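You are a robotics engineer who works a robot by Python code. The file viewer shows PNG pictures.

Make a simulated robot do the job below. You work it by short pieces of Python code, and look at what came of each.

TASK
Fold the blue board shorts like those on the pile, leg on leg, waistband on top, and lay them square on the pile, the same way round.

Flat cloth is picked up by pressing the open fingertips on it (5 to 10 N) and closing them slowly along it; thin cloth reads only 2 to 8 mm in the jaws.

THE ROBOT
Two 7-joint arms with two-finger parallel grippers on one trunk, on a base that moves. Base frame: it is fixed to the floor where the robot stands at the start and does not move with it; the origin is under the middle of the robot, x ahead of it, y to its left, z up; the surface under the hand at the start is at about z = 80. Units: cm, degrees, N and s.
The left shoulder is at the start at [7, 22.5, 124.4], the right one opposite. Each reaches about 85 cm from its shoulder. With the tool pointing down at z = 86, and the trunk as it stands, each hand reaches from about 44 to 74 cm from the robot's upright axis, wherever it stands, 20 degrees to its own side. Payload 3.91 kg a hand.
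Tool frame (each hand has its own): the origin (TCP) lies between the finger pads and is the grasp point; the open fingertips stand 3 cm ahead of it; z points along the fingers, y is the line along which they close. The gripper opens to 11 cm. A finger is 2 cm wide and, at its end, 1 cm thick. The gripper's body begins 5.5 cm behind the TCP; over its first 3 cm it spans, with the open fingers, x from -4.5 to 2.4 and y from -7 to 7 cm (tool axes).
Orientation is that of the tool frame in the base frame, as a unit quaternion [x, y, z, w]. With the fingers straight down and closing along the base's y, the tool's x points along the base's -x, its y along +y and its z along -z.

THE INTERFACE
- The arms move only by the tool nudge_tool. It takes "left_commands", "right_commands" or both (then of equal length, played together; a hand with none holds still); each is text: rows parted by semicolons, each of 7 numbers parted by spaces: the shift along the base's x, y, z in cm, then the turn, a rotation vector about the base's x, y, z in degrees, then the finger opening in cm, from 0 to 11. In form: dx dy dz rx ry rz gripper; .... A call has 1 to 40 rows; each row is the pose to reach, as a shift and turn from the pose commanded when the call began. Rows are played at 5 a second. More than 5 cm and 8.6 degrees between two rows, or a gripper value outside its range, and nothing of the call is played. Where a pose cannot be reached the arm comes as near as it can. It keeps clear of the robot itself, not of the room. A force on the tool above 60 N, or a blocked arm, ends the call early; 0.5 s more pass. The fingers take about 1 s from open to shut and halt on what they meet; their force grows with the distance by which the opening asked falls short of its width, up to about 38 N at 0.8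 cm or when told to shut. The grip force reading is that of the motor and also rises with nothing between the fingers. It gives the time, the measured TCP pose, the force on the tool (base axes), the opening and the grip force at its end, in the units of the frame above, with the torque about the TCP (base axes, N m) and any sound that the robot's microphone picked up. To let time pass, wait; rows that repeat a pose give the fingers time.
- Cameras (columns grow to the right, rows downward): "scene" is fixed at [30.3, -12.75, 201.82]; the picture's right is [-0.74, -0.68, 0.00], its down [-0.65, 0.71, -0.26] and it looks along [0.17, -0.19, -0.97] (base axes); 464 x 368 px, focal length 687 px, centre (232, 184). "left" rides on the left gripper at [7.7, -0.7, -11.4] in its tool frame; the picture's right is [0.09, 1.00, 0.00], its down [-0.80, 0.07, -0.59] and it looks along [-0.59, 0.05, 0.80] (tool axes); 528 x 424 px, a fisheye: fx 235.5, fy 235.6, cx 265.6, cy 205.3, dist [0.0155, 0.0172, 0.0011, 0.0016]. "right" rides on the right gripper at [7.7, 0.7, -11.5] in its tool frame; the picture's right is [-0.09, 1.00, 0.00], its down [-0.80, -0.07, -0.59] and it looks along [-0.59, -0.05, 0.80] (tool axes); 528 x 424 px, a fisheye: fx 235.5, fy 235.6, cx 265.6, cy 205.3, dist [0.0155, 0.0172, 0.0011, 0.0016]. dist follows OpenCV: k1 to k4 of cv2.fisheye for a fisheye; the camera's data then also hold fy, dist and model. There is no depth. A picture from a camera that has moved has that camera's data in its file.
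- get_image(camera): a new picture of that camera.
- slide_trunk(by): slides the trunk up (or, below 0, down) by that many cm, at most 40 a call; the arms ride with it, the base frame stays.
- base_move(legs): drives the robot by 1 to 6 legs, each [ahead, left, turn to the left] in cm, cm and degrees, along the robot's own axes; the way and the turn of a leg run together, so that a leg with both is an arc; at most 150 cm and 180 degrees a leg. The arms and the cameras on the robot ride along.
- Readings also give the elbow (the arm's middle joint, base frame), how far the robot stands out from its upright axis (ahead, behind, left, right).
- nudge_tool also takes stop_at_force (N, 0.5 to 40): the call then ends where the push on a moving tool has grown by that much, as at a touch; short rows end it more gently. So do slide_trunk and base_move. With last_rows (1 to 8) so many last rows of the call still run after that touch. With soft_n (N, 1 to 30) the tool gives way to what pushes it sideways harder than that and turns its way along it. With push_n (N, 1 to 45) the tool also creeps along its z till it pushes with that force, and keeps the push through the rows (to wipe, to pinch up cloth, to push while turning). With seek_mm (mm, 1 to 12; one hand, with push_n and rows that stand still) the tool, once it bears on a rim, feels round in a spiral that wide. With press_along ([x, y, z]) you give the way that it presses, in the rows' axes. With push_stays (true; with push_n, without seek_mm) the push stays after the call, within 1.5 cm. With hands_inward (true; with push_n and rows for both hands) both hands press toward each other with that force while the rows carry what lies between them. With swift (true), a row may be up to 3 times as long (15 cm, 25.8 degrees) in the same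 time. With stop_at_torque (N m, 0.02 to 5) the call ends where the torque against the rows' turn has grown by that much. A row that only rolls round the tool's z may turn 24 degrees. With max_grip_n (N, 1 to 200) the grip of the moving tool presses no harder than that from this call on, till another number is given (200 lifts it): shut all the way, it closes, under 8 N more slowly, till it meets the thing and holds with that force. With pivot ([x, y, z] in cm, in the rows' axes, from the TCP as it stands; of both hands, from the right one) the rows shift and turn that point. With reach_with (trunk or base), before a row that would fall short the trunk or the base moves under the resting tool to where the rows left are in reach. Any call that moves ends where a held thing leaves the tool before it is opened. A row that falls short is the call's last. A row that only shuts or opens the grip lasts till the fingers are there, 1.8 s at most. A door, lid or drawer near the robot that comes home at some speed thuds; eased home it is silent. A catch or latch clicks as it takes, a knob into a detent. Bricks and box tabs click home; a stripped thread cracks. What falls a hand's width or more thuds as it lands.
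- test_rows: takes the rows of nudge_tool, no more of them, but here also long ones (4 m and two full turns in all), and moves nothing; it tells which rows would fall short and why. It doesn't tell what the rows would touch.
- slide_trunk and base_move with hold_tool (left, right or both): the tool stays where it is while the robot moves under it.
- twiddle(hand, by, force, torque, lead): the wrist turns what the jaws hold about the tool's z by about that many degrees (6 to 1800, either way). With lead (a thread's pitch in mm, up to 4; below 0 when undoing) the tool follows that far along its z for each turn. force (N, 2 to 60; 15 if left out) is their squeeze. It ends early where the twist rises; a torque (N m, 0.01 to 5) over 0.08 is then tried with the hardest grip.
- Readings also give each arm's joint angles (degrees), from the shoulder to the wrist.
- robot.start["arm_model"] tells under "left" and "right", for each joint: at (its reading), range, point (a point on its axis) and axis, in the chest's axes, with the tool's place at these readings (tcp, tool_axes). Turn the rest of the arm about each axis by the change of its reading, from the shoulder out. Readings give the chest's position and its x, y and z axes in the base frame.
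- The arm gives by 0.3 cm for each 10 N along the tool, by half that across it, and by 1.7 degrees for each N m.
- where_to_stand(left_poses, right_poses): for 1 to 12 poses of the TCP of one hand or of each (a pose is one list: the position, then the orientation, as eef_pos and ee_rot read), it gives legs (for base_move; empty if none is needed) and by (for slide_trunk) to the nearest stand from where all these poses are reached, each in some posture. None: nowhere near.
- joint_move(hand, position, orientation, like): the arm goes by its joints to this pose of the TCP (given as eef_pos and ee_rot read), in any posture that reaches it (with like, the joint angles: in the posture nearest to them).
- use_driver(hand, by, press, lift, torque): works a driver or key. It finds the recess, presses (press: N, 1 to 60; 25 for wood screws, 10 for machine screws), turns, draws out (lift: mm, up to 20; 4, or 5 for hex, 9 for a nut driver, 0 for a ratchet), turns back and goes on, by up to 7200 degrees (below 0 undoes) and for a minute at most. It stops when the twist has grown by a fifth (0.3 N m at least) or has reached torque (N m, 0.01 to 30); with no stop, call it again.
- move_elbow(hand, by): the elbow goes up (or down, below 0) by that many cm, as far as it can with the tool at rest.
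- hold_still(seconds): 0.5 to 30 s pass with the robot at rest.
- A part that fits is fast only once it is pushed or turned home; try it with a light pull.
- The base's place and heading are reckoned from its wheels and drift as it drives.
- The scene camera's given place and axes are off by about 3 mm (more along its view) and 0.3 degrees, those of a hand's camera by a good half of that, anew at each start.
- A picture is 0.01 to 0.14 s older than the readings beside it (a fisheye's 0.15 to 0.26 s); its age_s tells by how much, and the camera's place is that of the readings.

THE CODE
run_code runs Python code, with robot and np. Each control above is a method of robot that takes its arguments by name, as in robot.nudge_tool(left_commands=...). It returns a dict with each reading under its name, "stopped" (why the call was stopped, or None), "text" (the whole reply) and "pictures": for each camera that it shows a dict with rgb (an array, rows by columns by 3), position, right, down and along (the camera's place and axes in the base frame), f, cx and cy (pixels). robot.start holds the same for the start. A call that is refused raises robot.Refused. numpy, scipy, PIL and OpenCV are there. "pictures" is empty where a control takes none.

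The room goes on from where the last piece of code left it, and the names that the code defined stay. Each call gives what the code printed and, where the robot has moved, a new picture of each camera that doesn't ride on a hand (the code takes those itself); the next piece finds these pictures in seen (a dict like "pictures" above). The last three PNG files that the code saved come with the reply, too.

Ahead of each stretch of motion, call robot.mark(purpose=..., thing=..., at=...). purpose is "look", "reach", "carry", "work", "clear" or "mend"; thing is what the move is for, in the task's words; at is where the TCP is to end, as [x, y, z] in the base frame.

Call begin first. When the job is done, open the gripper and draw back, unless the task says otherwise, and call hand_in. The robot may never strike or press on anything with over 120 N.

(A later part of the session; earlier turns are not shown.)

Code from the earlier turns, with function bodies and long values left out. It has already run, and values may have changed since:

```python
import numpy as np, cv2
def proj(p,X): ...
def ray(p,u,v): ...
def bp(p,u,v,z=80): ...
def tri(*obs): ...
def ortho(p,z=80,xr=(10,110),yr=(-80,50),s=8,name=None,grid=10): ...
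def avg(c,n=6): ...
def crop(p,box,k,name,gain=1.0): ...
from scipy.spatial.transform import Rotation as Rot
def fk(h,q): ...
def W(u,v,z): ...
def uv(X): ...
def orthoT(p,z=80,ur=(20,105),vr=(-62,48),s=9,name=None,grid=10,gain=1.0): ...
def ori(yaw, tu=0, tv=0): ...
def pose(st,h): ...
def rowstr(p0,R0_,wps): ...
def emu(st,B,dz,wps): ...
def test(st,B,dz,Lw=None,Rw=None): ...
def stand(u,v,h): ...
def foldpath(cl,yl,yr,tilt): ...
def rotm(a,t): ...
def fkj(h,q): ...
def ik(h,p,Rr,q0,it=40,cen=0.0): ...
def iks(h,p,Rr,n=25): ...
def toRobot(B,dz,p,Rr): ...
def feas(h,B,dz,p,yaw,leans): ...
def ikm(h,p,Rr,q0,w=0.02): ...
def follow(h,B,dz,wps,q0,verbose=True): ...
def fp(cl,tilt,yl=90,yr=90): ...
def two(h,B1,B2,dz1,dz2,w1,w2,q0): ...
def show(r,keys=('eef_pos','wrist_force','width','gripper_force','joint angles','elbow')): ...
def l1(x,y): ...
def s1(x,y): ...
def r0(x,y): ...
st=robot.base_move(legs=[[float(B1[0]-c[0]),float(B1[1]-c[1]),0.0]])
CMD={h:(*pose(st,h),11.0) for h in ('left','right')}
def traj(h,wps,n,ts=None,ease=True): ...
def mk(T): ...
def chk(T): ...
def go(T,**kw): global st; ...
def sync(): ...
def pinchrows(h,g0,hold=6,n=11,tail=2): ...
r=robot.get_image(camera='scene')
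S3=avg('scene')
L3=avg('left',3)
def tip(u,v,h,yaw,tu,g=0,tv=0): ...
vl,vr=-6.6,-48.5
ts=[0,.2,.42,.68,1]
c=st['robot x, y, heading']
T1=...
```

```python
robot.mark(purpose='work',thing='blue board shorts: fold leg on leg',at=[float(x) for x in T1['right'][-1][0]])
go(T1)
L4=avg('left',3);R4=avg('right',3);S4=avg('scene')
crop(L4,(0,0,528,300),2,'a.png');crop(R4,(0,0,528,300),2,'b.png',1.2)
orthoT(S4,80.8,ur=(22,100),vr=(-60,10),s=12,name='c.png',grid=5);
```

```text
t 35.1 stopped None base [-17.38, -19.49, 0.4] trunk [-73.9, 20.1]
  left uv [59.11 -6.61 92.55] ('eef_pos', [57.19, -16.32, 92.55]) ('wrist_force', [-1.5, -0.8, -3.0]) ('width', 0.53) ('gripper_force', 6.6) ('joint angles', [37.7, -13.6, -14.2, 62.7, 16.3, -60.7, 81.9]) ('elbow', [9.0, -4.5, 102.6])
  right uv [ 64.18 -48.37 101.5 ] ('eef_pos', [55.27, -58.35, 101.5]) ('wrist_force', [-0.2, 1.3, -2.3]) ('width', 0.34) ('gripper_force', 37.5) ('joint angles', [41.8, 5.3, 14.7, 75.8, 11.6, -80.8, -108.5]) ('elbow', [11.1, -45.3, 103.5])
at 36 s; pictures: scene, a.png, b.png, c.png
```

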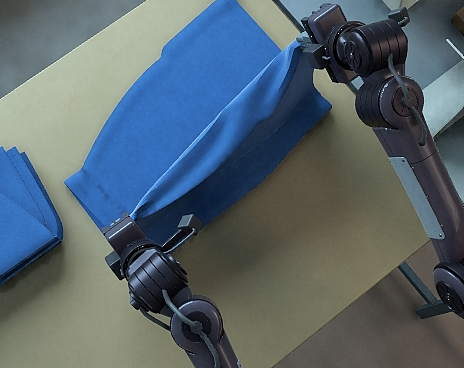

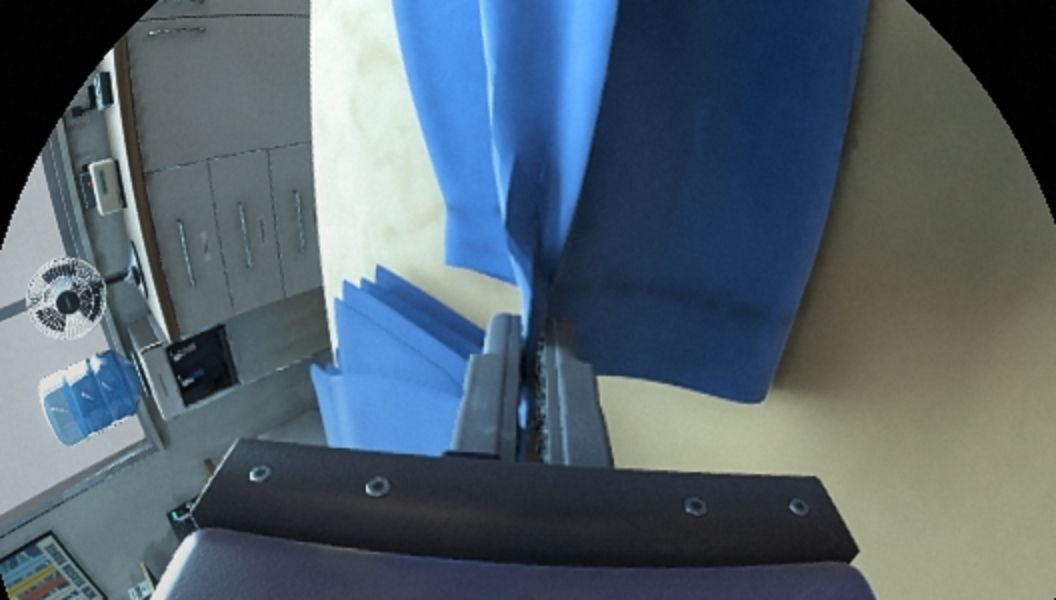

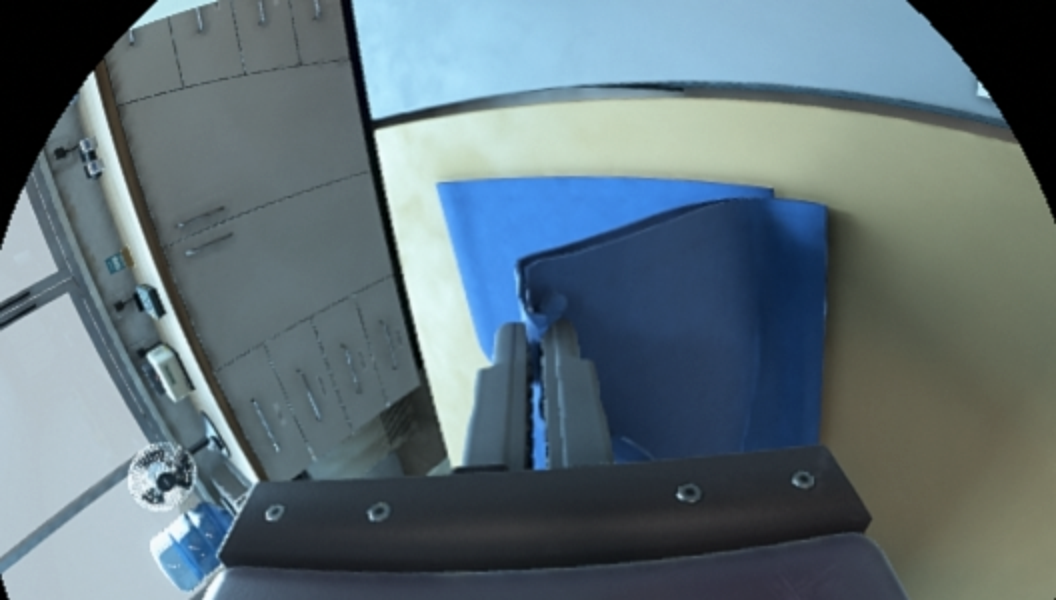

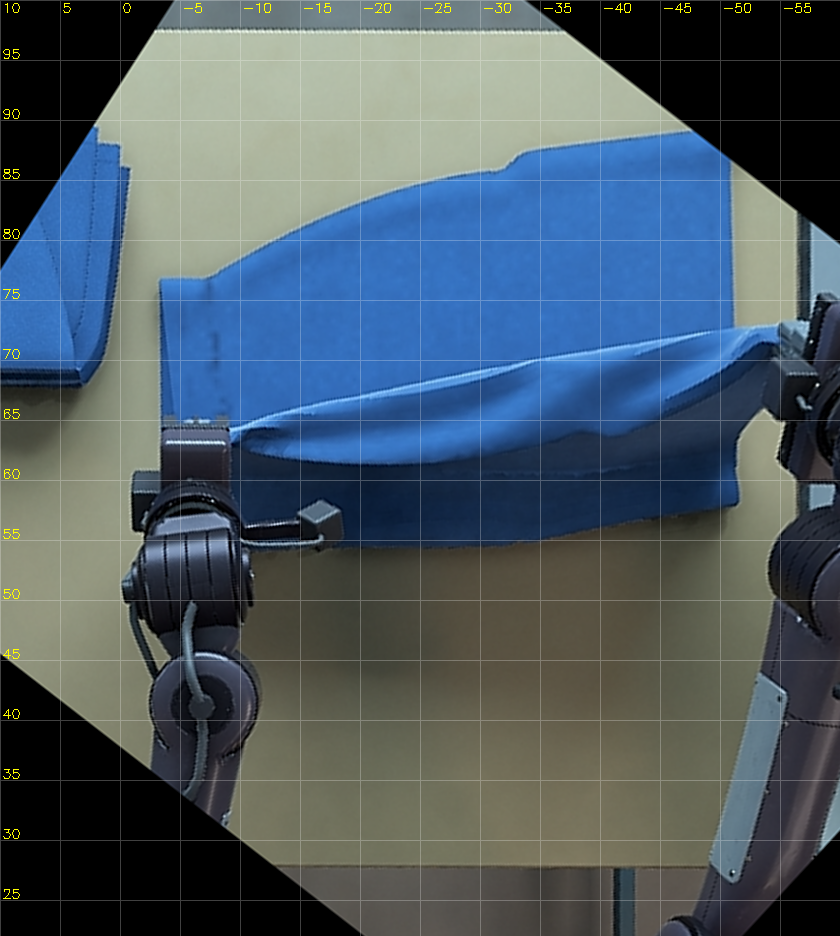

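```python
crop(S4,(90,10,350,260),4,'a.png',1.3)
crop(L4,(170,0,400,240),4,'b.png',1.2)
crop(R4,(200,70,430,250),5,'c.png',1.6)
print(st['text'])
```

```text
time: 35.1
left_eef_pos: [57.19, -16.32, 92.55]
left_ee_rot: [-0.607, 0.718, -0.26, 0.22]
left_wrist_force: [-1.5, -0.8, -3.0]
left_torque: [0.0, -0.27, 0.12]
left_width: 0.53
left_gripper_force: 6.6
left_joint angles: [37.7, -13.6, -14.2, 62.7, 16.3, -60.7, 81.9]
left_elbow: [9.0, -4.5, 102.6]
right_eef_pos: [55.27, -58.35, 101.5]
right_ee_rot: [-0.613, 0.728, -0.233, 0.196]
right_wrist_force: [-0.2, 1.3, -2.3]
right_torque: [-0.14, 0.09, 0.27]
right_width: 0.34
right_gripper_force: 37.5
right_joint angles: [41.8, 5.3, 14.7, 75.8, 11.6, -80.8, -108.5]
right_elbow: [11.1, -45.3, 103.5]
left joints allow a turn about the tool's z of: [360.0, 0.0]
right joints allow a turn about the tool's z of: [360.0, -220.0]
trunk travel left (down, up): [-73.9, 20.1]
robot x, y, heading: [-17.38, -19.49, 0.4]
stands out: [78.0, 26.0, 29.0, 48.0]
chest position: [-14.76, -19.69, 124.56]
chest axes: [[0.9998, 0.001, -0.0202], [-0.001, 1.0, 0.0013], [0.0202, -0.0013, 0.9998]]
at 36 s; pictures: a.png, b.png, c.png
```

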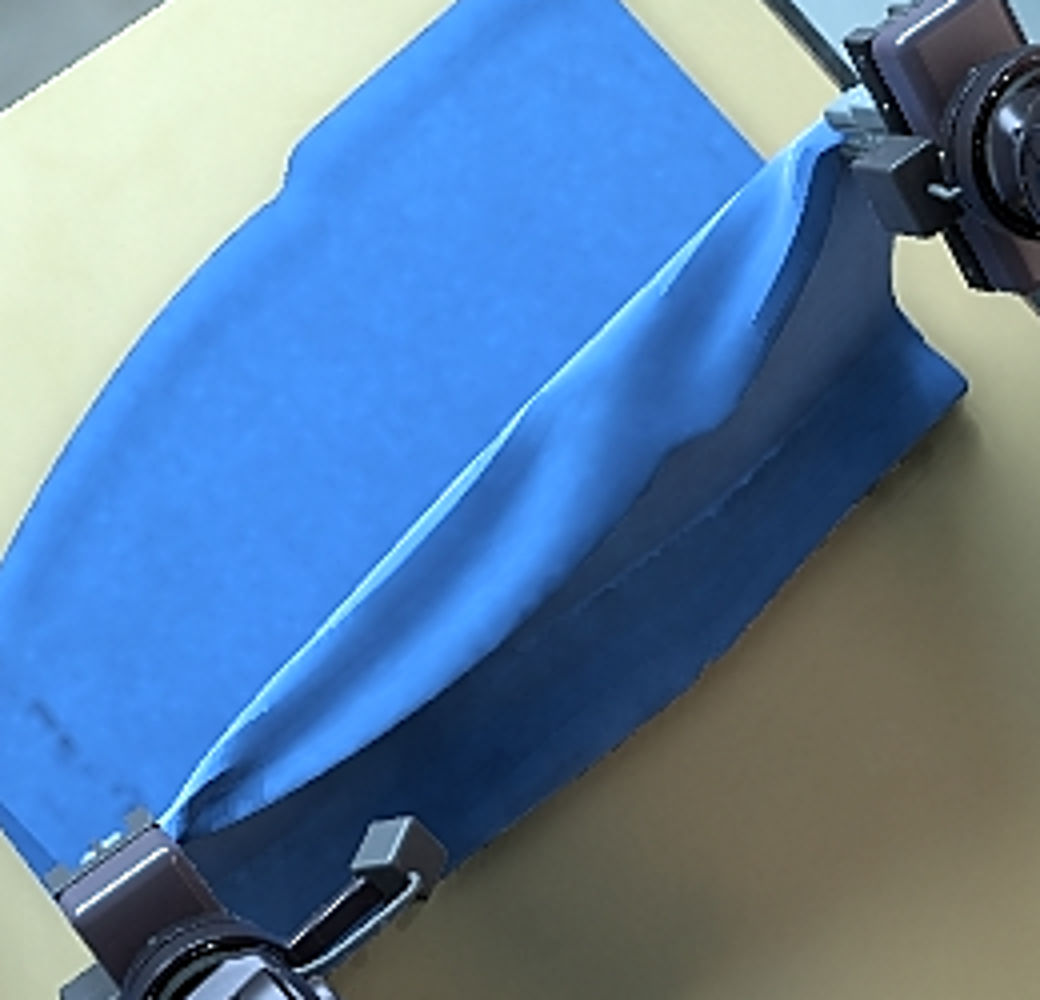

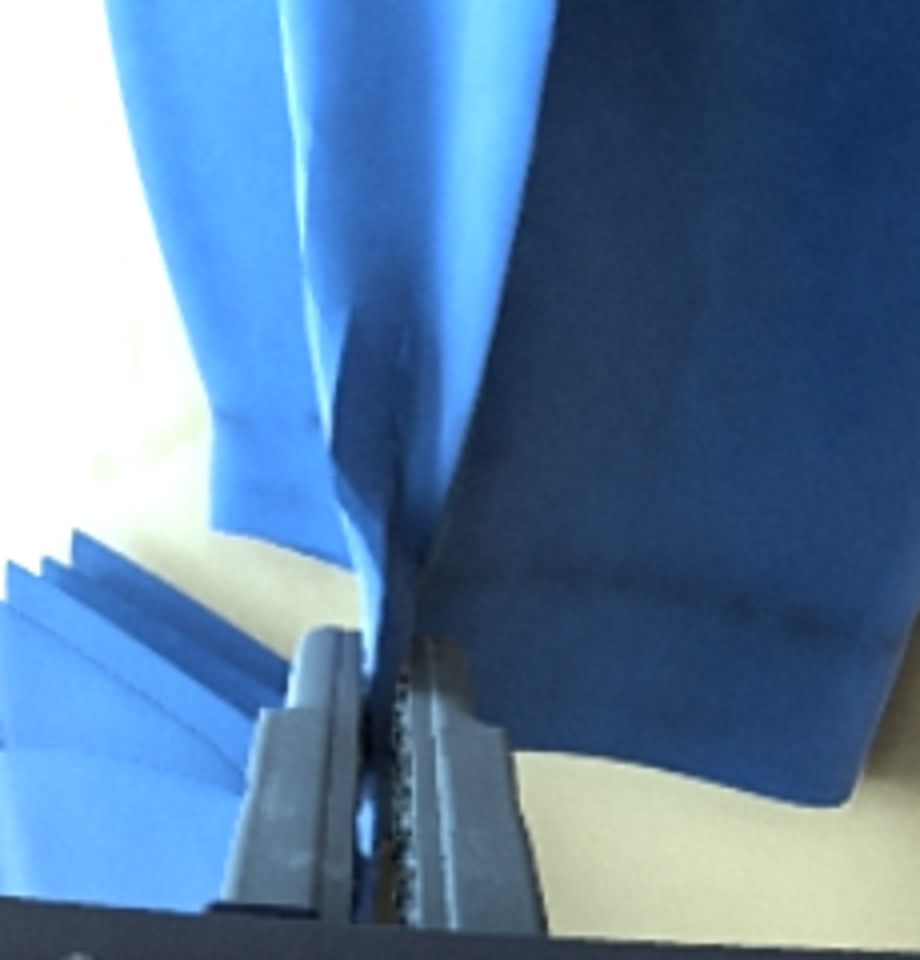

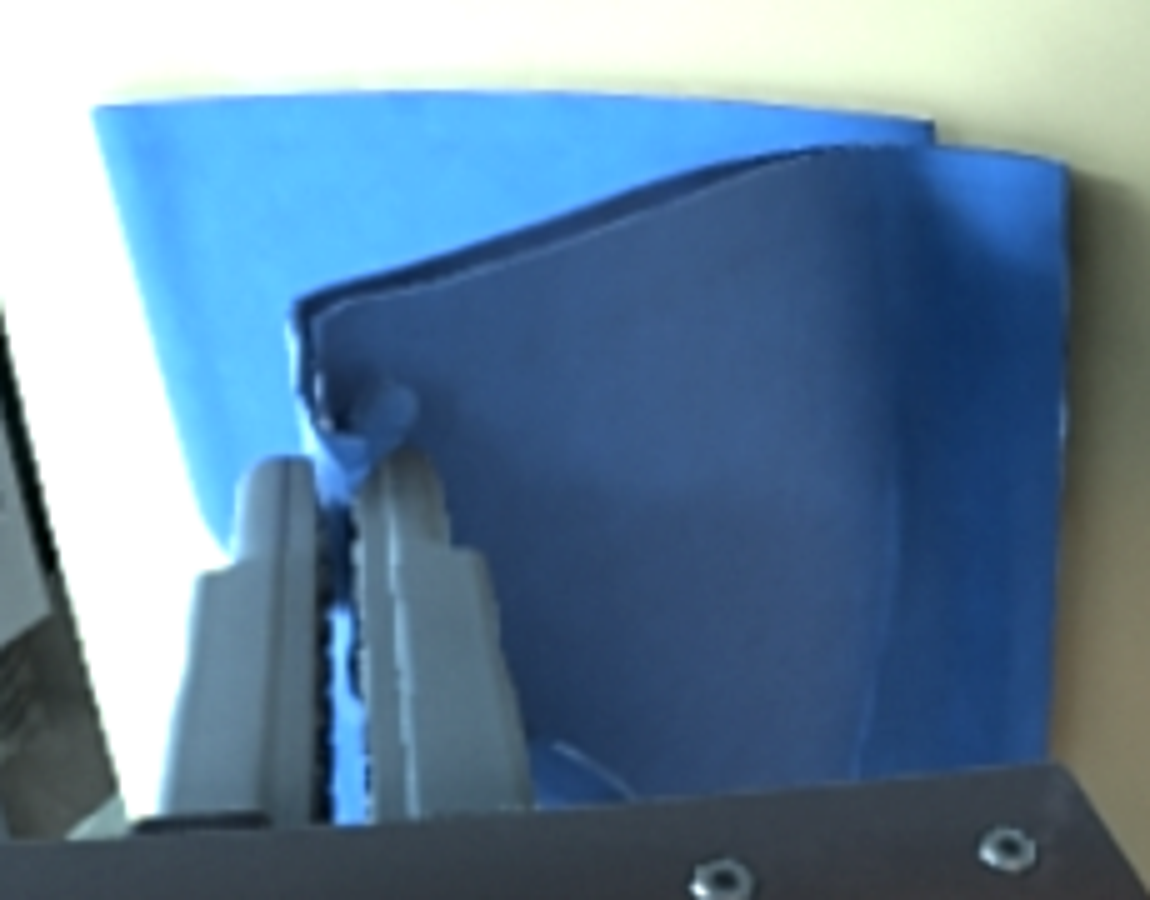

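```python
c=st['robot x, y, heading']
ok=None
for ub in (18.5,17.5):
  B2=stand(ub,-21.5,9.95);good=True
  for h in CMD:
    w=[]
    for s in (.25,.5,.75,1): w+=emu(st,tuple(np.array(c)*(1-s)+np.array(B2)*s),0,[CMD[h]])
    if h=='left': e=[tip(65.5,vl,8.8,90,18),tip(69,vl,6,90,-2),tip(72,vl,2.5,90,-18)]
    else: e=[tip(74,vr,15,90,18),tip(80,vr,8.5,90,-2),tip(84,vr,2.5,90,-18)]
    w+=emu(st,B2,0,e)
    t=robot.test_rows(**mk({h:w}))['text'];print(ub,h,t);good&=t=='every row is in reach'
  if good and ok is None: ok=B2
def legto(B):
    c=st['robot x, y, heading'];d=Rot.from_euler('z',-c[2],degrees=True).apply([B[0]-c[0],B[1]-c[1],0]);return [float(d[0]),float(d[1]),float(B[2]-c[2])]
if ok:
    lg=legto(ok);lg[2]=0.0;print(lg)
    robot.mark(purpose='work',thing='blue board shorts: fold leg on leg',at=[float(x) for x in CMD['right'][0]])
    st=robot.base_move(legs=[lg],hold_tool='both');show(st);print(st['text'])
    L5=avg('left',3);R5=avg('right',3);S5=avg('scene')
    crop(L5,(0,0,528,300),2,'a.png');crop(R5,(0,0,528,300),2,'b.png',1.2)
```

```text
18.5 left every row is in reach
18.5 right every row is in reach
17.5 left every row is in reach
17.5 right every row is in reach
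[32.02242399301153, -5.005016964208093, 0.0]
t 37.1 stopped None base [-16.71, -20.01, -0.2] trunk [-73.9, 20.1]
  left uv [59.13 -6.53 92.48] ('eef_pos', [57.23, -16.25, 92.48]) ('wrist_force', [-0.6, -0.6, -2.2]) ('width', 0.53) ('gripper_force', 6.2) ('joint angles', [36.1, -13.2, -14.8, 65.1, 16.8, -61.6, 81.6]) ('elbow', [9.1, -4.5, 102.0])
  right uv [ 64.22 -48.4  101.34] ('eef_pos', [55.3, -58.38, 101.34]) ('wrist_force', [0.0, 1.8, -0.7]) ('width', 0.34) ('gripper_force', 37.7) ('joint angles', [40.4, 5.1, 14.8, 77.8, 11.5, -81.5, -108.5]) ('elbow', [11.3, -45.3, 102.9])
time: 37.1
left_eef_pos: [57.23, -16.25, 92.48]
left_ee_rot: [-0.607, 0.719, -0.259, 0.22]
left_wrist_force: [-0.6, -0.6, -2.2]
left_torque: [0.01, -0.21, 0.08]
left_width: 0.53
left_gripper_force: 6.2
left_joint angles: [36.1, -13.2, -14.8, 65.1, 16.8, -61.6, 81.6]
left_elbow: [9.1, -4.5, 102.0]
right_eef_pos: [55.3, -58.38, 101.34]
right_ee_rot: [-0.613, 0.729, -0.233, 0.197]
right_wrist_force: [0.0, 1.8, -0.7]
right_torque: [-0.22, 0.31, 0.19]
right_width: 0.34
right_gripper_force: 37.7
right_joint angles: [40.4, 5.1, 14.8, 77.8, 11.5, -81.5, -108.5]
right_elbow: [11.3, -45.3, 102.9]
trunk travel left (down, up): [-73.9, 20.1]
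robot x, y, heading: [-16.71, -20.01, -0.2]
stands out: [77.0, 26.0, 29.0, 48.0]
chest position: [-14.03, -19.84, 124.56]
chest axes: [[0.9998, 0.001, -0.0203], [-0.001, 1.0, 0.0013], [0.0203, -0.0013, 0.9998]]
cut short: leg 1
at 37 s; pictures: scene, a.png, b.png
```

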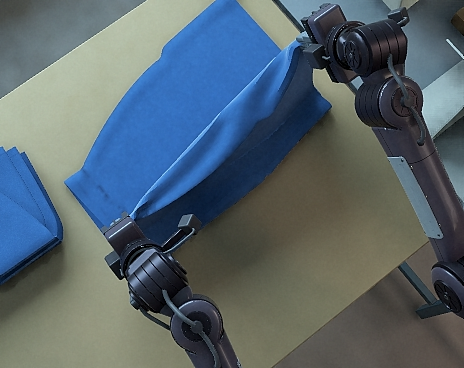

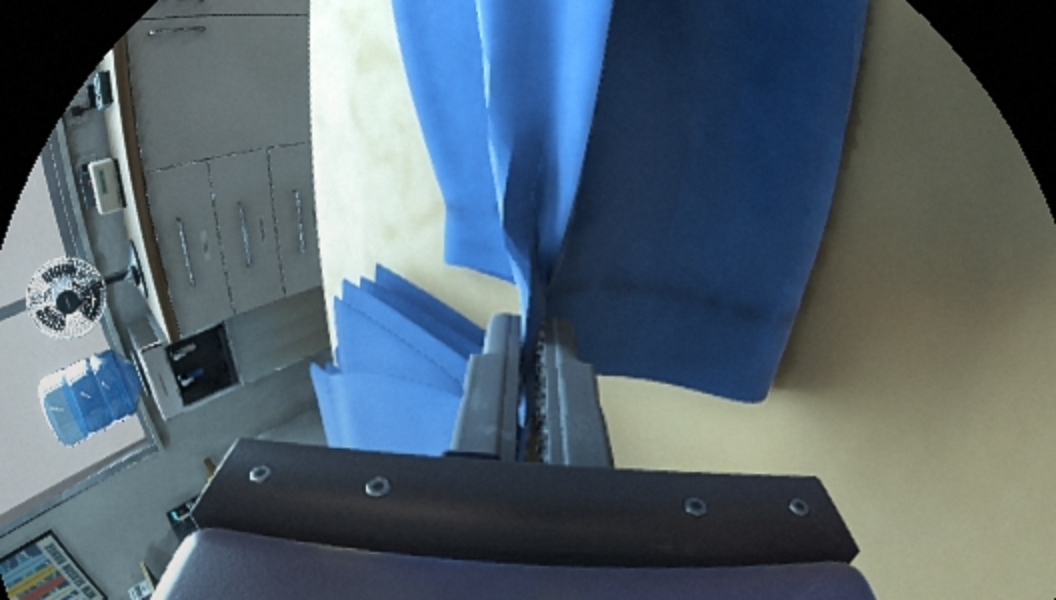

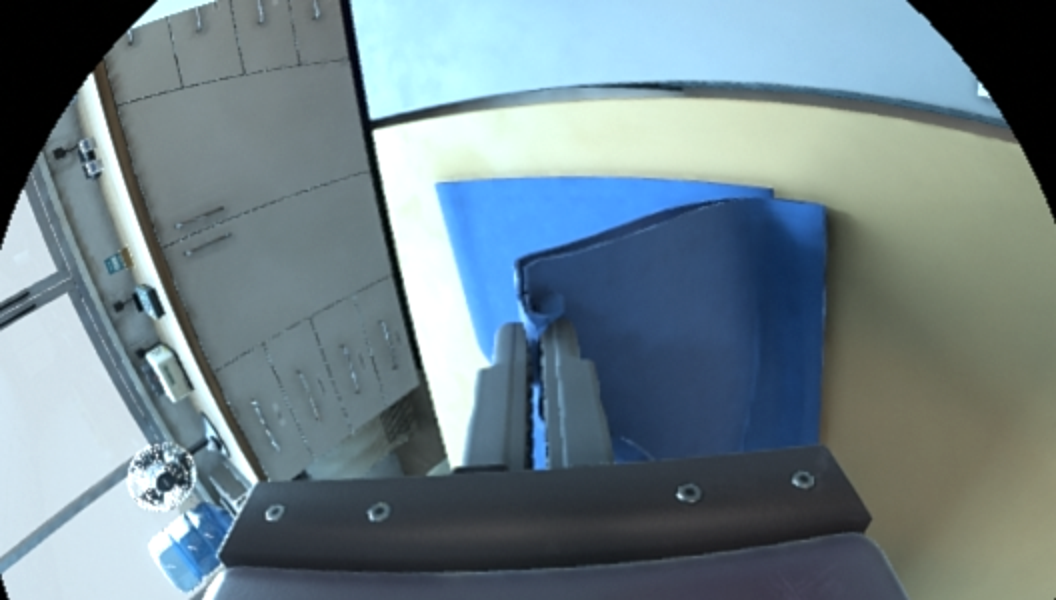

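```python
sync()
print({k:v for k,v in st.items() if k not in('text','pictures') and not k.startswith(('left','right'))})
for h in ('left','right'):
  for d in ['0 -2 0 0 0 0','0 -5 0 0 0 0','0 3 0 0 0 0','-3 0 0 0 0 0','0 0 0 0 0 8','0 0 0 0 0 -8','0 0 0 0 0 0']:
    print(h,d,robot.test_rows(**{h+'_commands':d+' 0'})['text'])
```

```text
{'stopped': None, 'time': 37.1, 'trunk travel left (down, up)': [-73.9, 20.1], 'robot x, y, heading': [-16.71, -20.01, -0.2], 'stands out': [77.0, 26.0, 29.0, 48.0], 'chest position': [-14.03, -19.84, 124.56], 'chest axes': [[0.9998, 0.001, -0.0203], [-0.001, 1.0, 0.0013], [0.0203, -0.0013, 0.9998]], 'cut short': 'leg 1'}
left 0 -2 0 0 0 0 every row is in reach
left 0 -5 0 0 0 0 every row is in reach
left 0 3 0 0 0 0 every row is in reach
left -3 0 0 0 0 0 every row is in reach
left 0 0 0 0 0 8 every row is in reach
left 0 0 0 0 0 -8 every row is in reach
left 0 0 0 0 0 0 every row is in reach
right 0 -2 0 0 0 0 every row is in reach
right 0 -5 0 0 0 0 every row is in reach
right 0 3 0 0 0 0 every row is in reach
right -3 0 0 0 0 0 every row is in reach
right 0 0 0 0 0 8 every row is in reach
right 0 0 0 0 0 -8 every row is in reach
right 0 0 0 0 0 0 every row is in reach
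at 37 s; pictures: scene
```

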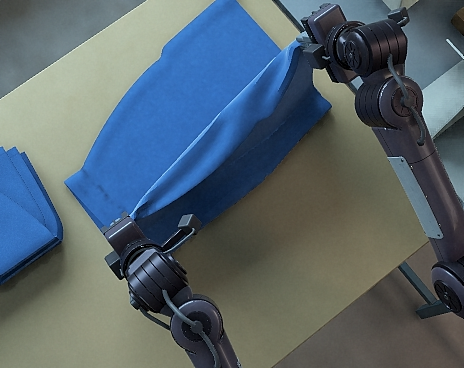

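```python
lg=legto(ok);lg[2]=0.0;print(lg)
st=robot.base_move(legs=[lg],hold_tool='both');show(st);print(st['text'][-400:])
```

```text
[31.401268583466855, -4.151752529484763, 0.0]
t 38.6 stopped None base [-14.95, -19.84, 0.1] trunk [-73.9, 20.1]
  left uv [59.09 -6.66 92.46] ('eef_pos', [57.17, -16.37, 92.46]) ('wrist_force', [-0.3, -1.2, -2.6]) ('width', 0.53) ('gripper_force', 6.2) ('joint angles', [33.5, -12.6, -16.0, 69.0, 17.9, -62.9, 81.0]) ('elbow', [9.3, -4.5, 101.2])
  right uv [ 64.16 -48.41 101.32] ('eef_pos', [55.24, -58.38, 101.32]) ('wrist_force', [0.2, 0.3, -0.1]) ('width', 0.34) ('gripper_force', 37.9) ('joint angles', [38.1, 4.7, 14.9, 81.5, 11.6, -82.9, -108.4]) ('elbow', [11.6, -45.4, 102.1])
34
right_gripper_force: 37.9
right_joint angles: [38.1, 4.7, 14.9, 81.5, 11.6, -82.9, -108.4]
right_elbow: [11.6, -45.4, 102.1]
trunk travel left (down, up): [-73.9, 20.1]
robot x, y, heading: [-14.95, -19.84, 0.1]
stands out: [76.0, 26.0, 29.0, 48.0]
chest position: [-12.85, -20.04, 124.56]
chest axes: [[0.9998, 0.0008, -0.0202], [-0.0008, 1.0, 0.0013], [0.0202, -0.0012, 0.9998]]
cut short: leg 1
at 39 s; pictures: scene
```

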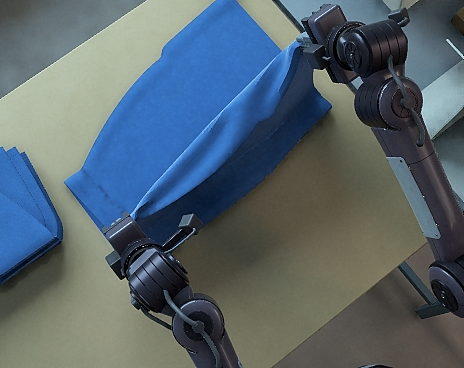

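```python
robot.mark(purpose='mend',thing='blue board shorts: make room for the left arm in the fold',at=[float(x) for x in CMD['left'][0]])
st=robot.move_elbow(hand='left',by=2.5);show(st);print(st['text'][-500:])
```

```text
t 40.2 stopped None base [-14.94, -19.84, 0.1] trunk [-73.9, 20.1]
  left uv [59.06 -6.66 92.49] ('eef_pos', [57.14, -16.37, 92.49]) ('wrist_force', [-2.2, -0.8, -1.8]) ('width', 0.53) ('gripper_force', 5.9) ('joint angles', [42.6, 5.5, -33.8, 68.5, -22.7, -61.9, 137.1]) ('elbow', [13.1, 4.4, 103.4])
  right uv [ 64.07 -48.36 101.38] ('eef_pos', [55.16, -58.32, 101.38]) ('wrist_force', [-0.5, 1.4, -0.6]) ('width', 0.34) ('gripper_force', 37.6) ('joint angles', [38.1, 4.8, 14.8, 81.8, 11.6, -83.1, -108.4]) ('elbow', [11.6, -45.4, 102.0])
: [-0.613, 0.728, -0.233, 0.196]
right_wrist_force: [-0.5, 1.4, -0.6]
right_torque: [-0.04, 0.29, 0.15]
right_width: 0.34
right_gripper_force: 37.6
right_joint angles: [38.1, 4.8, 14.8, 81.8, 11.6, -83.1, -108.4]
right_elbow: [11.6, -45.4, 102.0]
trunk travel left (down, up): [-73.9, 20.1]
robot x, y, heading: [-14.94, -19.84, 0.1]
stands out: [76.0, 26.0, 32.0, 47.0]
chest position: [-12.86, -20.0, 124.5]
chest axes: [[0.9998, 0.0008, -0.0201], [-0.0008, 1.0, 0.0009], [0.0201, -0.0009, 0.9998]]
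at 40 s; pictures: scene
```

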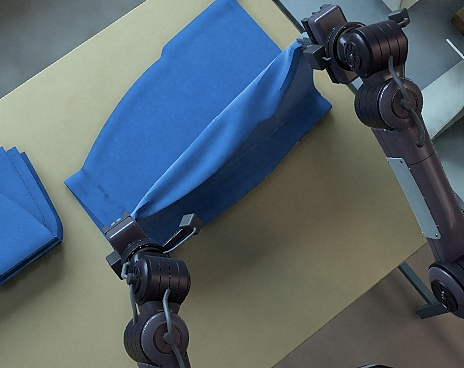

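```python
robot.mark(purpose='work',thing='blue board shorts: fold leg on leg',at=[float(x) for x in CMD['right'][0]])
lg=legto(ok);lg[2]=0.0;print(lg)
st=robot.base_move(legs=[lg],hold_tool='both');show(st);print(st['text'][-300:])
```

```text
[29.608805706606514, -4.483022034719688, 0.0]
t 47.0 stopped None base [15.05, -24.37, 0.0] trunk [-73.8, 20.2]
  left uv [59.48 -6.61 92.46] ('eef_pos', [57.56, -16.39, 92.46]) ('wrist_force', [-1.4, -2.1, -2.5]) ('width', 0.53) ('gripper_force', 6.2) ('joint angles', [5.1, 35.3, -40.2, 130.3, -16.7, -77.5, 150.4]) ('elbow', [25.5, 14.3, 99.3])
  right uv [ 64.48 -48.31 101.36] ('eef_pos', [55.57, -58.34, 101.36]) ('wrist_force', [0.2, 2.2, -0.9]) ('width', 0.34) ('gripper_force', 38.6) ('joint angles', [-7.6, -9.0, 19.7, 142.4, 12.8, -97.4, -115.0]) ('elbow', [19.8, -42.9, 94.6])
 12.8, -97.4, -115.0]
right_elbow: [19.8, -42.9, 94.6]
trunk travel left (down, up): [-73.8, 20.2]
robot x, y, heading: [15.05, -24.37, 0.0]
stands out: [46.0, 26.0, 46.0, 43.0]
chest position: [15.06, -24.45, 124.33]
chest axes: [[1.0, 0.0014, -0.002], [-0.0014, 1.0, 0.0001], [0.002, -0.0001, 1.0]]
at 47 s; pictures: scene
```

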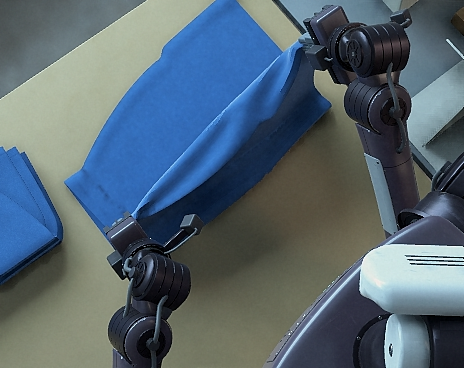

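```python
sync()
L5=avg('left',3);R5=avg('right',3);S5=avg('scene')
orthoT(L5,81,ur=(50,100),vr=(-30,12),s=16,name='a.png',grid=5)
orthoT(R5,80.8,ur=(50,100),vr=(-62,-20),s=16,name='b.png',grid=5)
for ln in (-20,-25,-30,-35,-40):
    T2={'left':traj('left',[tip(65.5,vl,9,90,15),tip(69.3,vl,6,90,ln/2),tip(72,vl,2.6,90,ln)],16),
    'right':traj('right',[tip(73.5,vr+.2,15.5,90,16),tip(80,vr+.2,9,90,ln/2),tip(84,vr+.2,2.6,90,ln)],16)}
    print(ln);chk(T2)
```

```text
-20
left max step 1.5 cm 6.2 deg
right max step 2.6 cm 6.4 deg
left hand would fall short: row 10 (row 10: joint 6 at its end (1 is at the shoulder); short by 0.6 cm and 3.0 degrees; another posture of the arm reaches the last pose; with reach_with the robot looks for a place from which the rows are in reach)
right hand would fall short: row 8, 9, 10, 11 (row 8: joint 6 at its end (1 is at the shoulder); short by 1.7 cm and 5.0 degrees; another posture of the arm reaches the last pose; with reach_with the robot looks for a place from which the rows are in reach)
-25
left max step 1.5 cm 6.8 deg
right max step 2.6 cm 7.1 deg
left hand would fall short: row 10, 11, 12, 13 (row 10: joint 6 at its end (1 is at the shoulder); short by 1.4 cm and 7.0 degrees; another posture of the arm reaches the last pose; with reach_with the robot looks for a place from which the rows are in reach)
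right hand would fall short: row 7, 8, 9, 10, 11, 12, 13, 14, 15, 16 (row 7: joint 6 at its end (1 is at the shoulder); short by 0.7 cm and 2.0 degrees; the last pose is in reach with the trunk moved by -10.0 cm; with reach_with the robot looks for a place from which the rows are in reach)
-30
left max step 1.6 cm 7.4 deg
right max step 2.6 cm 7.7 deg
left hand would fall short: row 9, 10, 11, 12, 13, 14, 15, 16 (row 9: joint 6 at its end (1 is at the shoulder); short by 0.8 cm and 4.0 degrees; another posture of the arm reaches the last pose; with reach_with the robot looks for a place from which the rows are in reach)
right hand would fall short: row 7, 8, 9, 10, 11, 12, 13, 14, 15, 16 (row 7: joint 6 at its end (1 is at the shoulder); short by 1.1 cm and 3.0 degrees; the last pose is in reach with the trunk moved by -15.0 cm; with reach_with the robot looks for a place from which the rows are in reach)
-35
left max step 1.6 cm 8.0 deg
right max step 2.7 cm 8.3 deg
left hand would fall short: row 9, 10, 11, 12, 13, 14, 15, 16 (row 9: joint 6 at its end (1 is at the shoulder); short by 1.5 cm and 8.0 degrees; the last pose is in reach with the trunk moved by -5.0 cm; with reach_with the robot looks for a place from which the rows are in reach)
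right hand would fall short: row 7, 8, 9, 10, 11, 12, 13, 14, 15, 16 (row 7: joint 6 at its end (1 is at the shoulder); short by 1.2 cm and 4.0 degrees; no clear posture reaches the last pose from here; it does with the base 20.0 cm ahead and 0.0 to the left; with reach_with the robot looks for a place from which the rows are in reach)
-40
left max step 1.6 cm 8.7 deg
right max step 2.7 cm 8.9 deg
left hand would fall short: row 9, 10, 11, 12, 13, 14, 15, 16 (row 9: joint 6 at its end (1 is at the shoulder); short by 1.6 cm and 8.0 degrees; no clear posture reaches the last pose from here; it does with the base 10.0 cm ahead and 0.0 to the left and the trunk moved by -30.0; it does with the tool turned by [-5.0, -30.0, 0.0] degrees about the base axes; with reach_with the robot looks for a place from which the rows are in reach)
right hand would fall short: row 7, 8, 9, 10, 11, 12, 13, 14, 15, 16 (row 7: joint 6 at its end (1 is at the shoulder); short by 1.3 cm and 5.0 degrees; no clear posture reaches the last pose from here; it does with the base 20.0 cm ahead and 0.0 to the left; with reach_with the robot looks for a place from which the rows are in reach)
at 48 s; pictures: scene, a.png, b.png
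```

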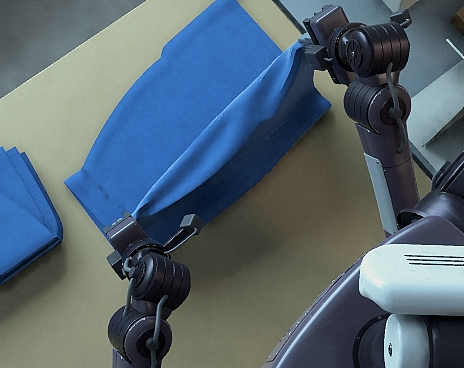

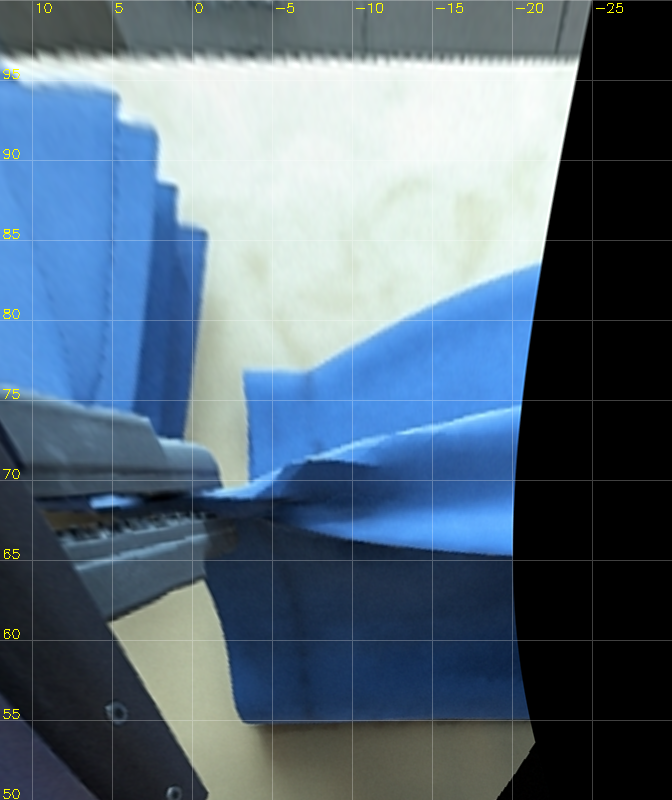

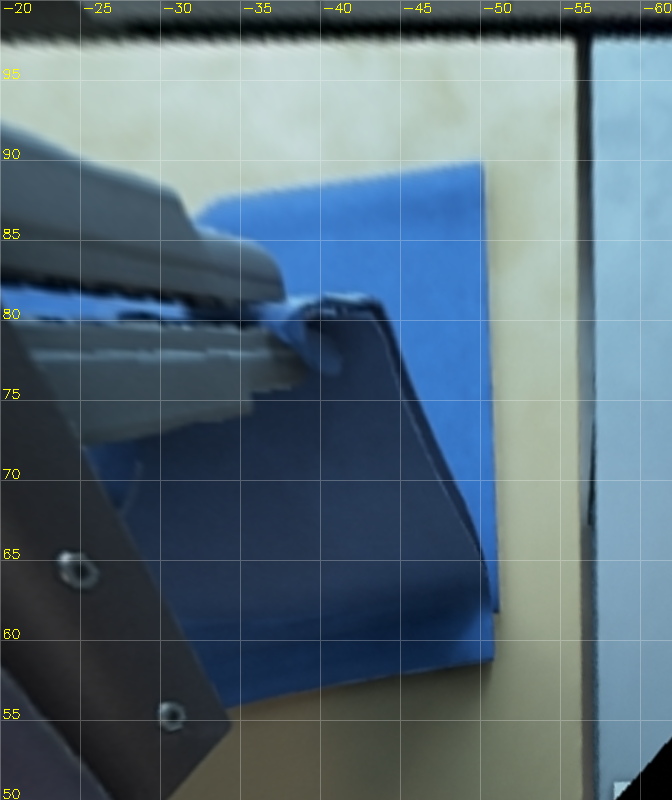

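```python
for ln in (-22,-20,-17):
    T2={'left':traj('left',[tip(65.7,-6.4,9,90,22),tip(69.6,-6.2,5.8,90,2),tip(71.9,-6.0,2.6,90,ln)],17),
    'right':traj('right',[tip(74,-48.1,15.3,90,24),tip(81,-47.7,8.5,90,4),tip(84.7,-47.4,2.6,90,ln)],17)}
    print(ln)
    if chk(T2):
        robot.mark(purpose='work',thing='blue board shorts: fold leg on leg',at=[float(x) for x in T2['right'][-1][0]])
        go(T2)
        L6=avg('left',3);R6=avg('right',3);S6=avg('scene')
        crop(L6,(0,0,528,300),2,'a.png');crop(R6,(0,0,528,300),2,'b.png',1.2)
        orthoT(S6,81.5,ur=(45,100),vr=(-60,10),s=14,name='c.png',grid=5)
        break
```

```text
-22
left max step 1.4 cm 5.1 deg
right max step 2.5 cm 5.5 deg
right hand would fall short: row 17 (row 17: the arm is stretched; short by 0.6 cm and 2.0 degrees; the last pose is in reach with the trunk moved by -5.0 cm; with reach_with the robot looks for a place from which the rows are in reach)
-20
left max step 1.4 cm 4.7 deg
right max step 2.5 cm 5.1 deg
every row is in reach
t 52.1 stopped None base [15.04, -24.37, 0.0] trunk [-73.8, 20.2]
  left uv [72.97 -6.16 85.38] ('eef_pos', [70.94, -18.18, 85.38]) ('wrist_force', [-1.2, 1.3, 0.6]) ('width', 0.53) ('gripper_force', 6.3) ('joint angles', [40.5, -12.9, -10.1, 51.2, -2.8, -112.9, 99.7]) ('elbow', [42.2, -9.0, 103.5])
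  right uv [ 85.97 -47.5   85.4 ] ('eef_pos', [76.9, -61.11, 85.4]) ('wrist_force', [-2.4, 1.4, 0.1]) ('width', 0.34) ('gripper_force', 38.2) ('joint angles', [62.0, 12.4, 4.7, 16.5, 3.4, -98.3, -97.2]) ('elbow', [48.6, -53.5, 112.4])
at 52 s; pictures: scene, a.png, b.png, c.png
```

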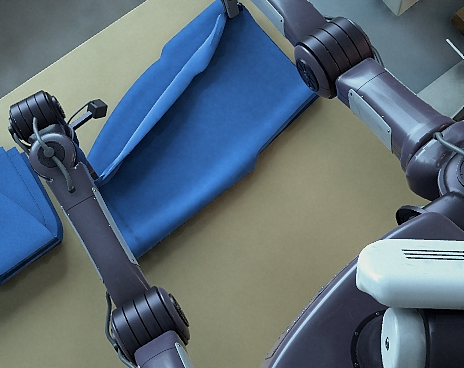

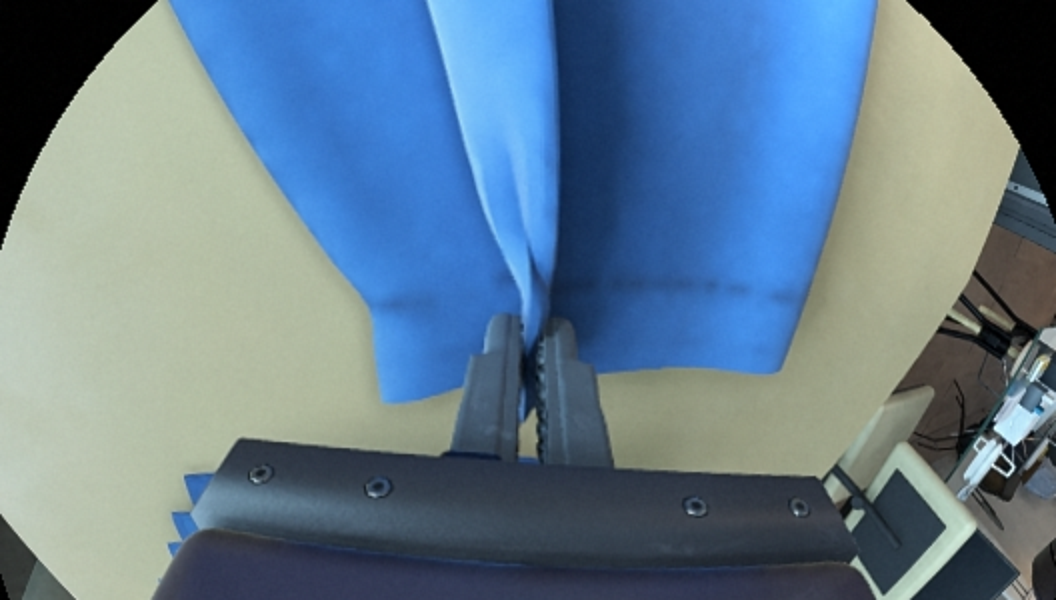

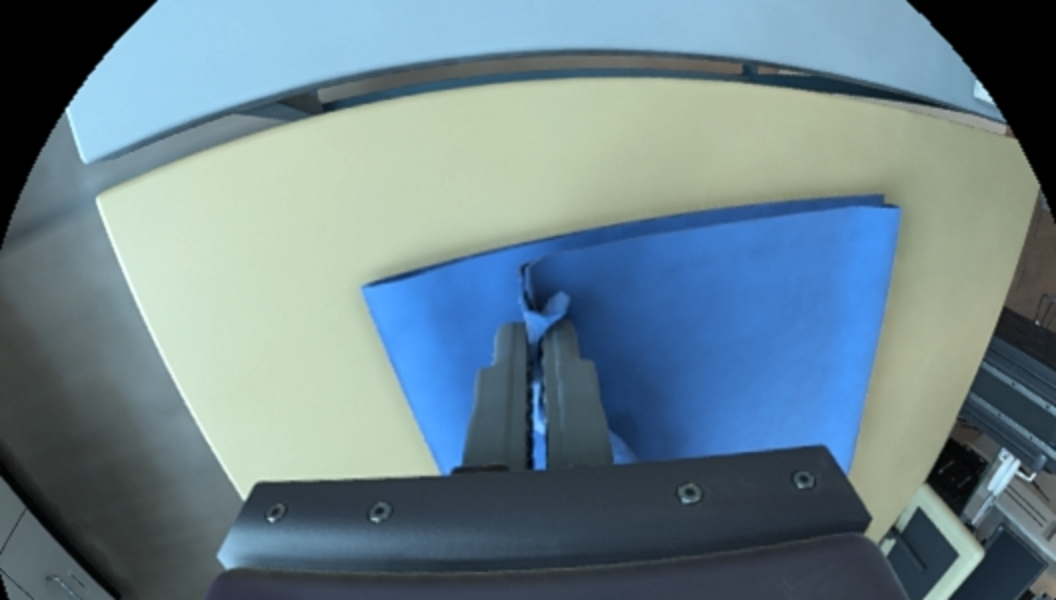

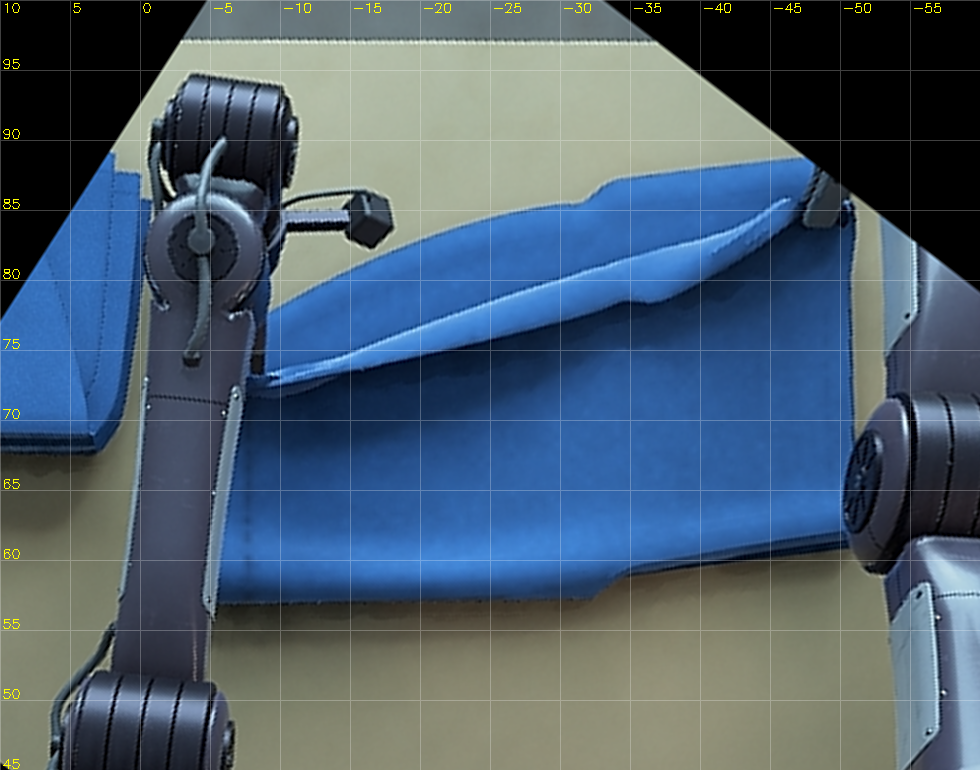

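```python
ts=[0,.3,.62,1]
T3={'left':traj('left',[tip(74.4,-6.0,3.0,90,-14,3.5),tip(79.5,-6.0,3.3,90,-2,4.5),tip(81,-7.5,11,90,10,6)],16,ts,ease=False),
    'right':traj('right',[tip(87.2,-47.4,3.0,90,-13,3.5),tip(92.3,-47.4,3.3,90,1,4.5),tip(92.5,-46,11,90,12,6)],16,ts,ease=False)}
for i in range(16): print(*[(uv(T3[h][i][0]+3*T3[h][i][1].apply([0,0,1])).round(1),round(T3[h][i][2],1)) for h in T3])
if chk(T3):
    robot.mark(purpose='clear',thing='blue board shorts',at=[float(x) for x in T3['right'][-1][0]])
    go(T3)
    L7=avg('left',3);R7=avg('right',3);S7=avg('scene')
    crop(L7,(0,0,528,300),2,'a.png');crop(R7,(0,0,528,300),2,'b.png',1.2)
    orthoT(S7,81.5,ur=(45,100),vr=(-60,10),s=14,name='c.png',grid=5)
```

```text
(array([72.3, -6. , 82.8]), np.float64(0.7)) (array([ 85.1, -47.4,  82.8]), np.float64(0.7))
(array([72.7, -6. , 82.9]), np.float64(1.5)) (array([ 85.5, -47.4,  82.9]), np.float64(1.5))
(array([73.2, -6. , 83. ]), np.float64(2.2)) (array([ 86. , -47.4,  83. ]), np.float64(2.2))
(array([73.8, -6. , 83. ]), np.float64(2.9)) (array([ 86.6, -47.4,  83. ]), np.float64(2.9))
(array([74.6, -6. , 83. ]), np.float64(3.5)) (array([ 87.4, -47.4,  83. ]), np.float64(3.5))
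(array([75.6, -6. , 82.9]), np.float64(3.7)) (array([ 88.4, -47.4,  82.9]), np.float64(3.7))
(array([76.6, -5.9, 82.8]), np.float64(3.9)) (array([ 89.5, -47.5,  82.8]), np.float64(3.9))
(array([77.7, -5.9, 82.7]), np.float64(4.1)) (array([ 90.6, -47.5,  82.7]), np.float64(4.1))
(array([78.7, -5.9, 82.9]), np.float64(4.3)) (array([ 91.6, -47.5,  82.9]), np.float64(4.3))
(array([79.6, -6. , 83.3]), np.float64(4.5)) (array([ 92.3, -47.4,  83.3]), np.float64(4.5))
(array([80.2, -6.2, 84.1]), np.float64(4.8)) (array([ 92.8, -47.3,  84.1]), np.float64(4.8))
(array([80.6, -6.4, 85.1]), np.float64(5.0)) (array([ 93. , -47.1,  85.1]), np.float64(5.0))
(array([80.8, -6.6, 86.4]), np.float64(5.3)) (array([ 93.1, -46.8,  86.4]), np.float64(5.3))
(array([80.9, -6.9, 87.8]), np.float64(5.5)) (array([ 93. , -46.6,  87.8]), np.float64(5.5))
(array([81. , -7.2, 89.4]), np.float64(5.8)) (array([ 92.8, -46.3,  89.4]), np.float64(5.8))
(array([81. , -7.5, 91. ]), np.float64(6.0)) (array([ 92.5, -46. ,  91. ]), np.float64(6.0))
left max step 1.6 cm 2.3 deg
right max step 1.7 cm 2.7 deg
every row is in reach
t 56.6 stopped None base [15.04, -24.37, 0.0] trunk [-73.8, 20.2]
  left uv [80.5  -7.62 94.02] ('eef_pos', [78.12, -20.87, 94.02]) ('wrist_force', [-1.6, 0.3, -2.1]) ('width', 5.97) ('gripper_force', 0.0) ('joint angles', [39.4, -11.3, -16.2, 68.8, -0.2, -99.6, 100.2]) ('elbow', [41.9, -8.3, 102.9])
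  right uv [ 91.81 -46.16  94.2 ] ('eef_pos', [82.88, -60.75, 94.2]) ('wrist_force', [0.9, 1.0, 0.8]) ('width', 5.97) ('gripper_force', 0.1) ('joint angles', [44.8, 8.6, 9.7, 61.2, 2.8, -93.7, -96.1]) ('elbow', [44.1, -51.7, 104.7])
at 57 s; pictures: scene, a.png, b.png, c.png
```

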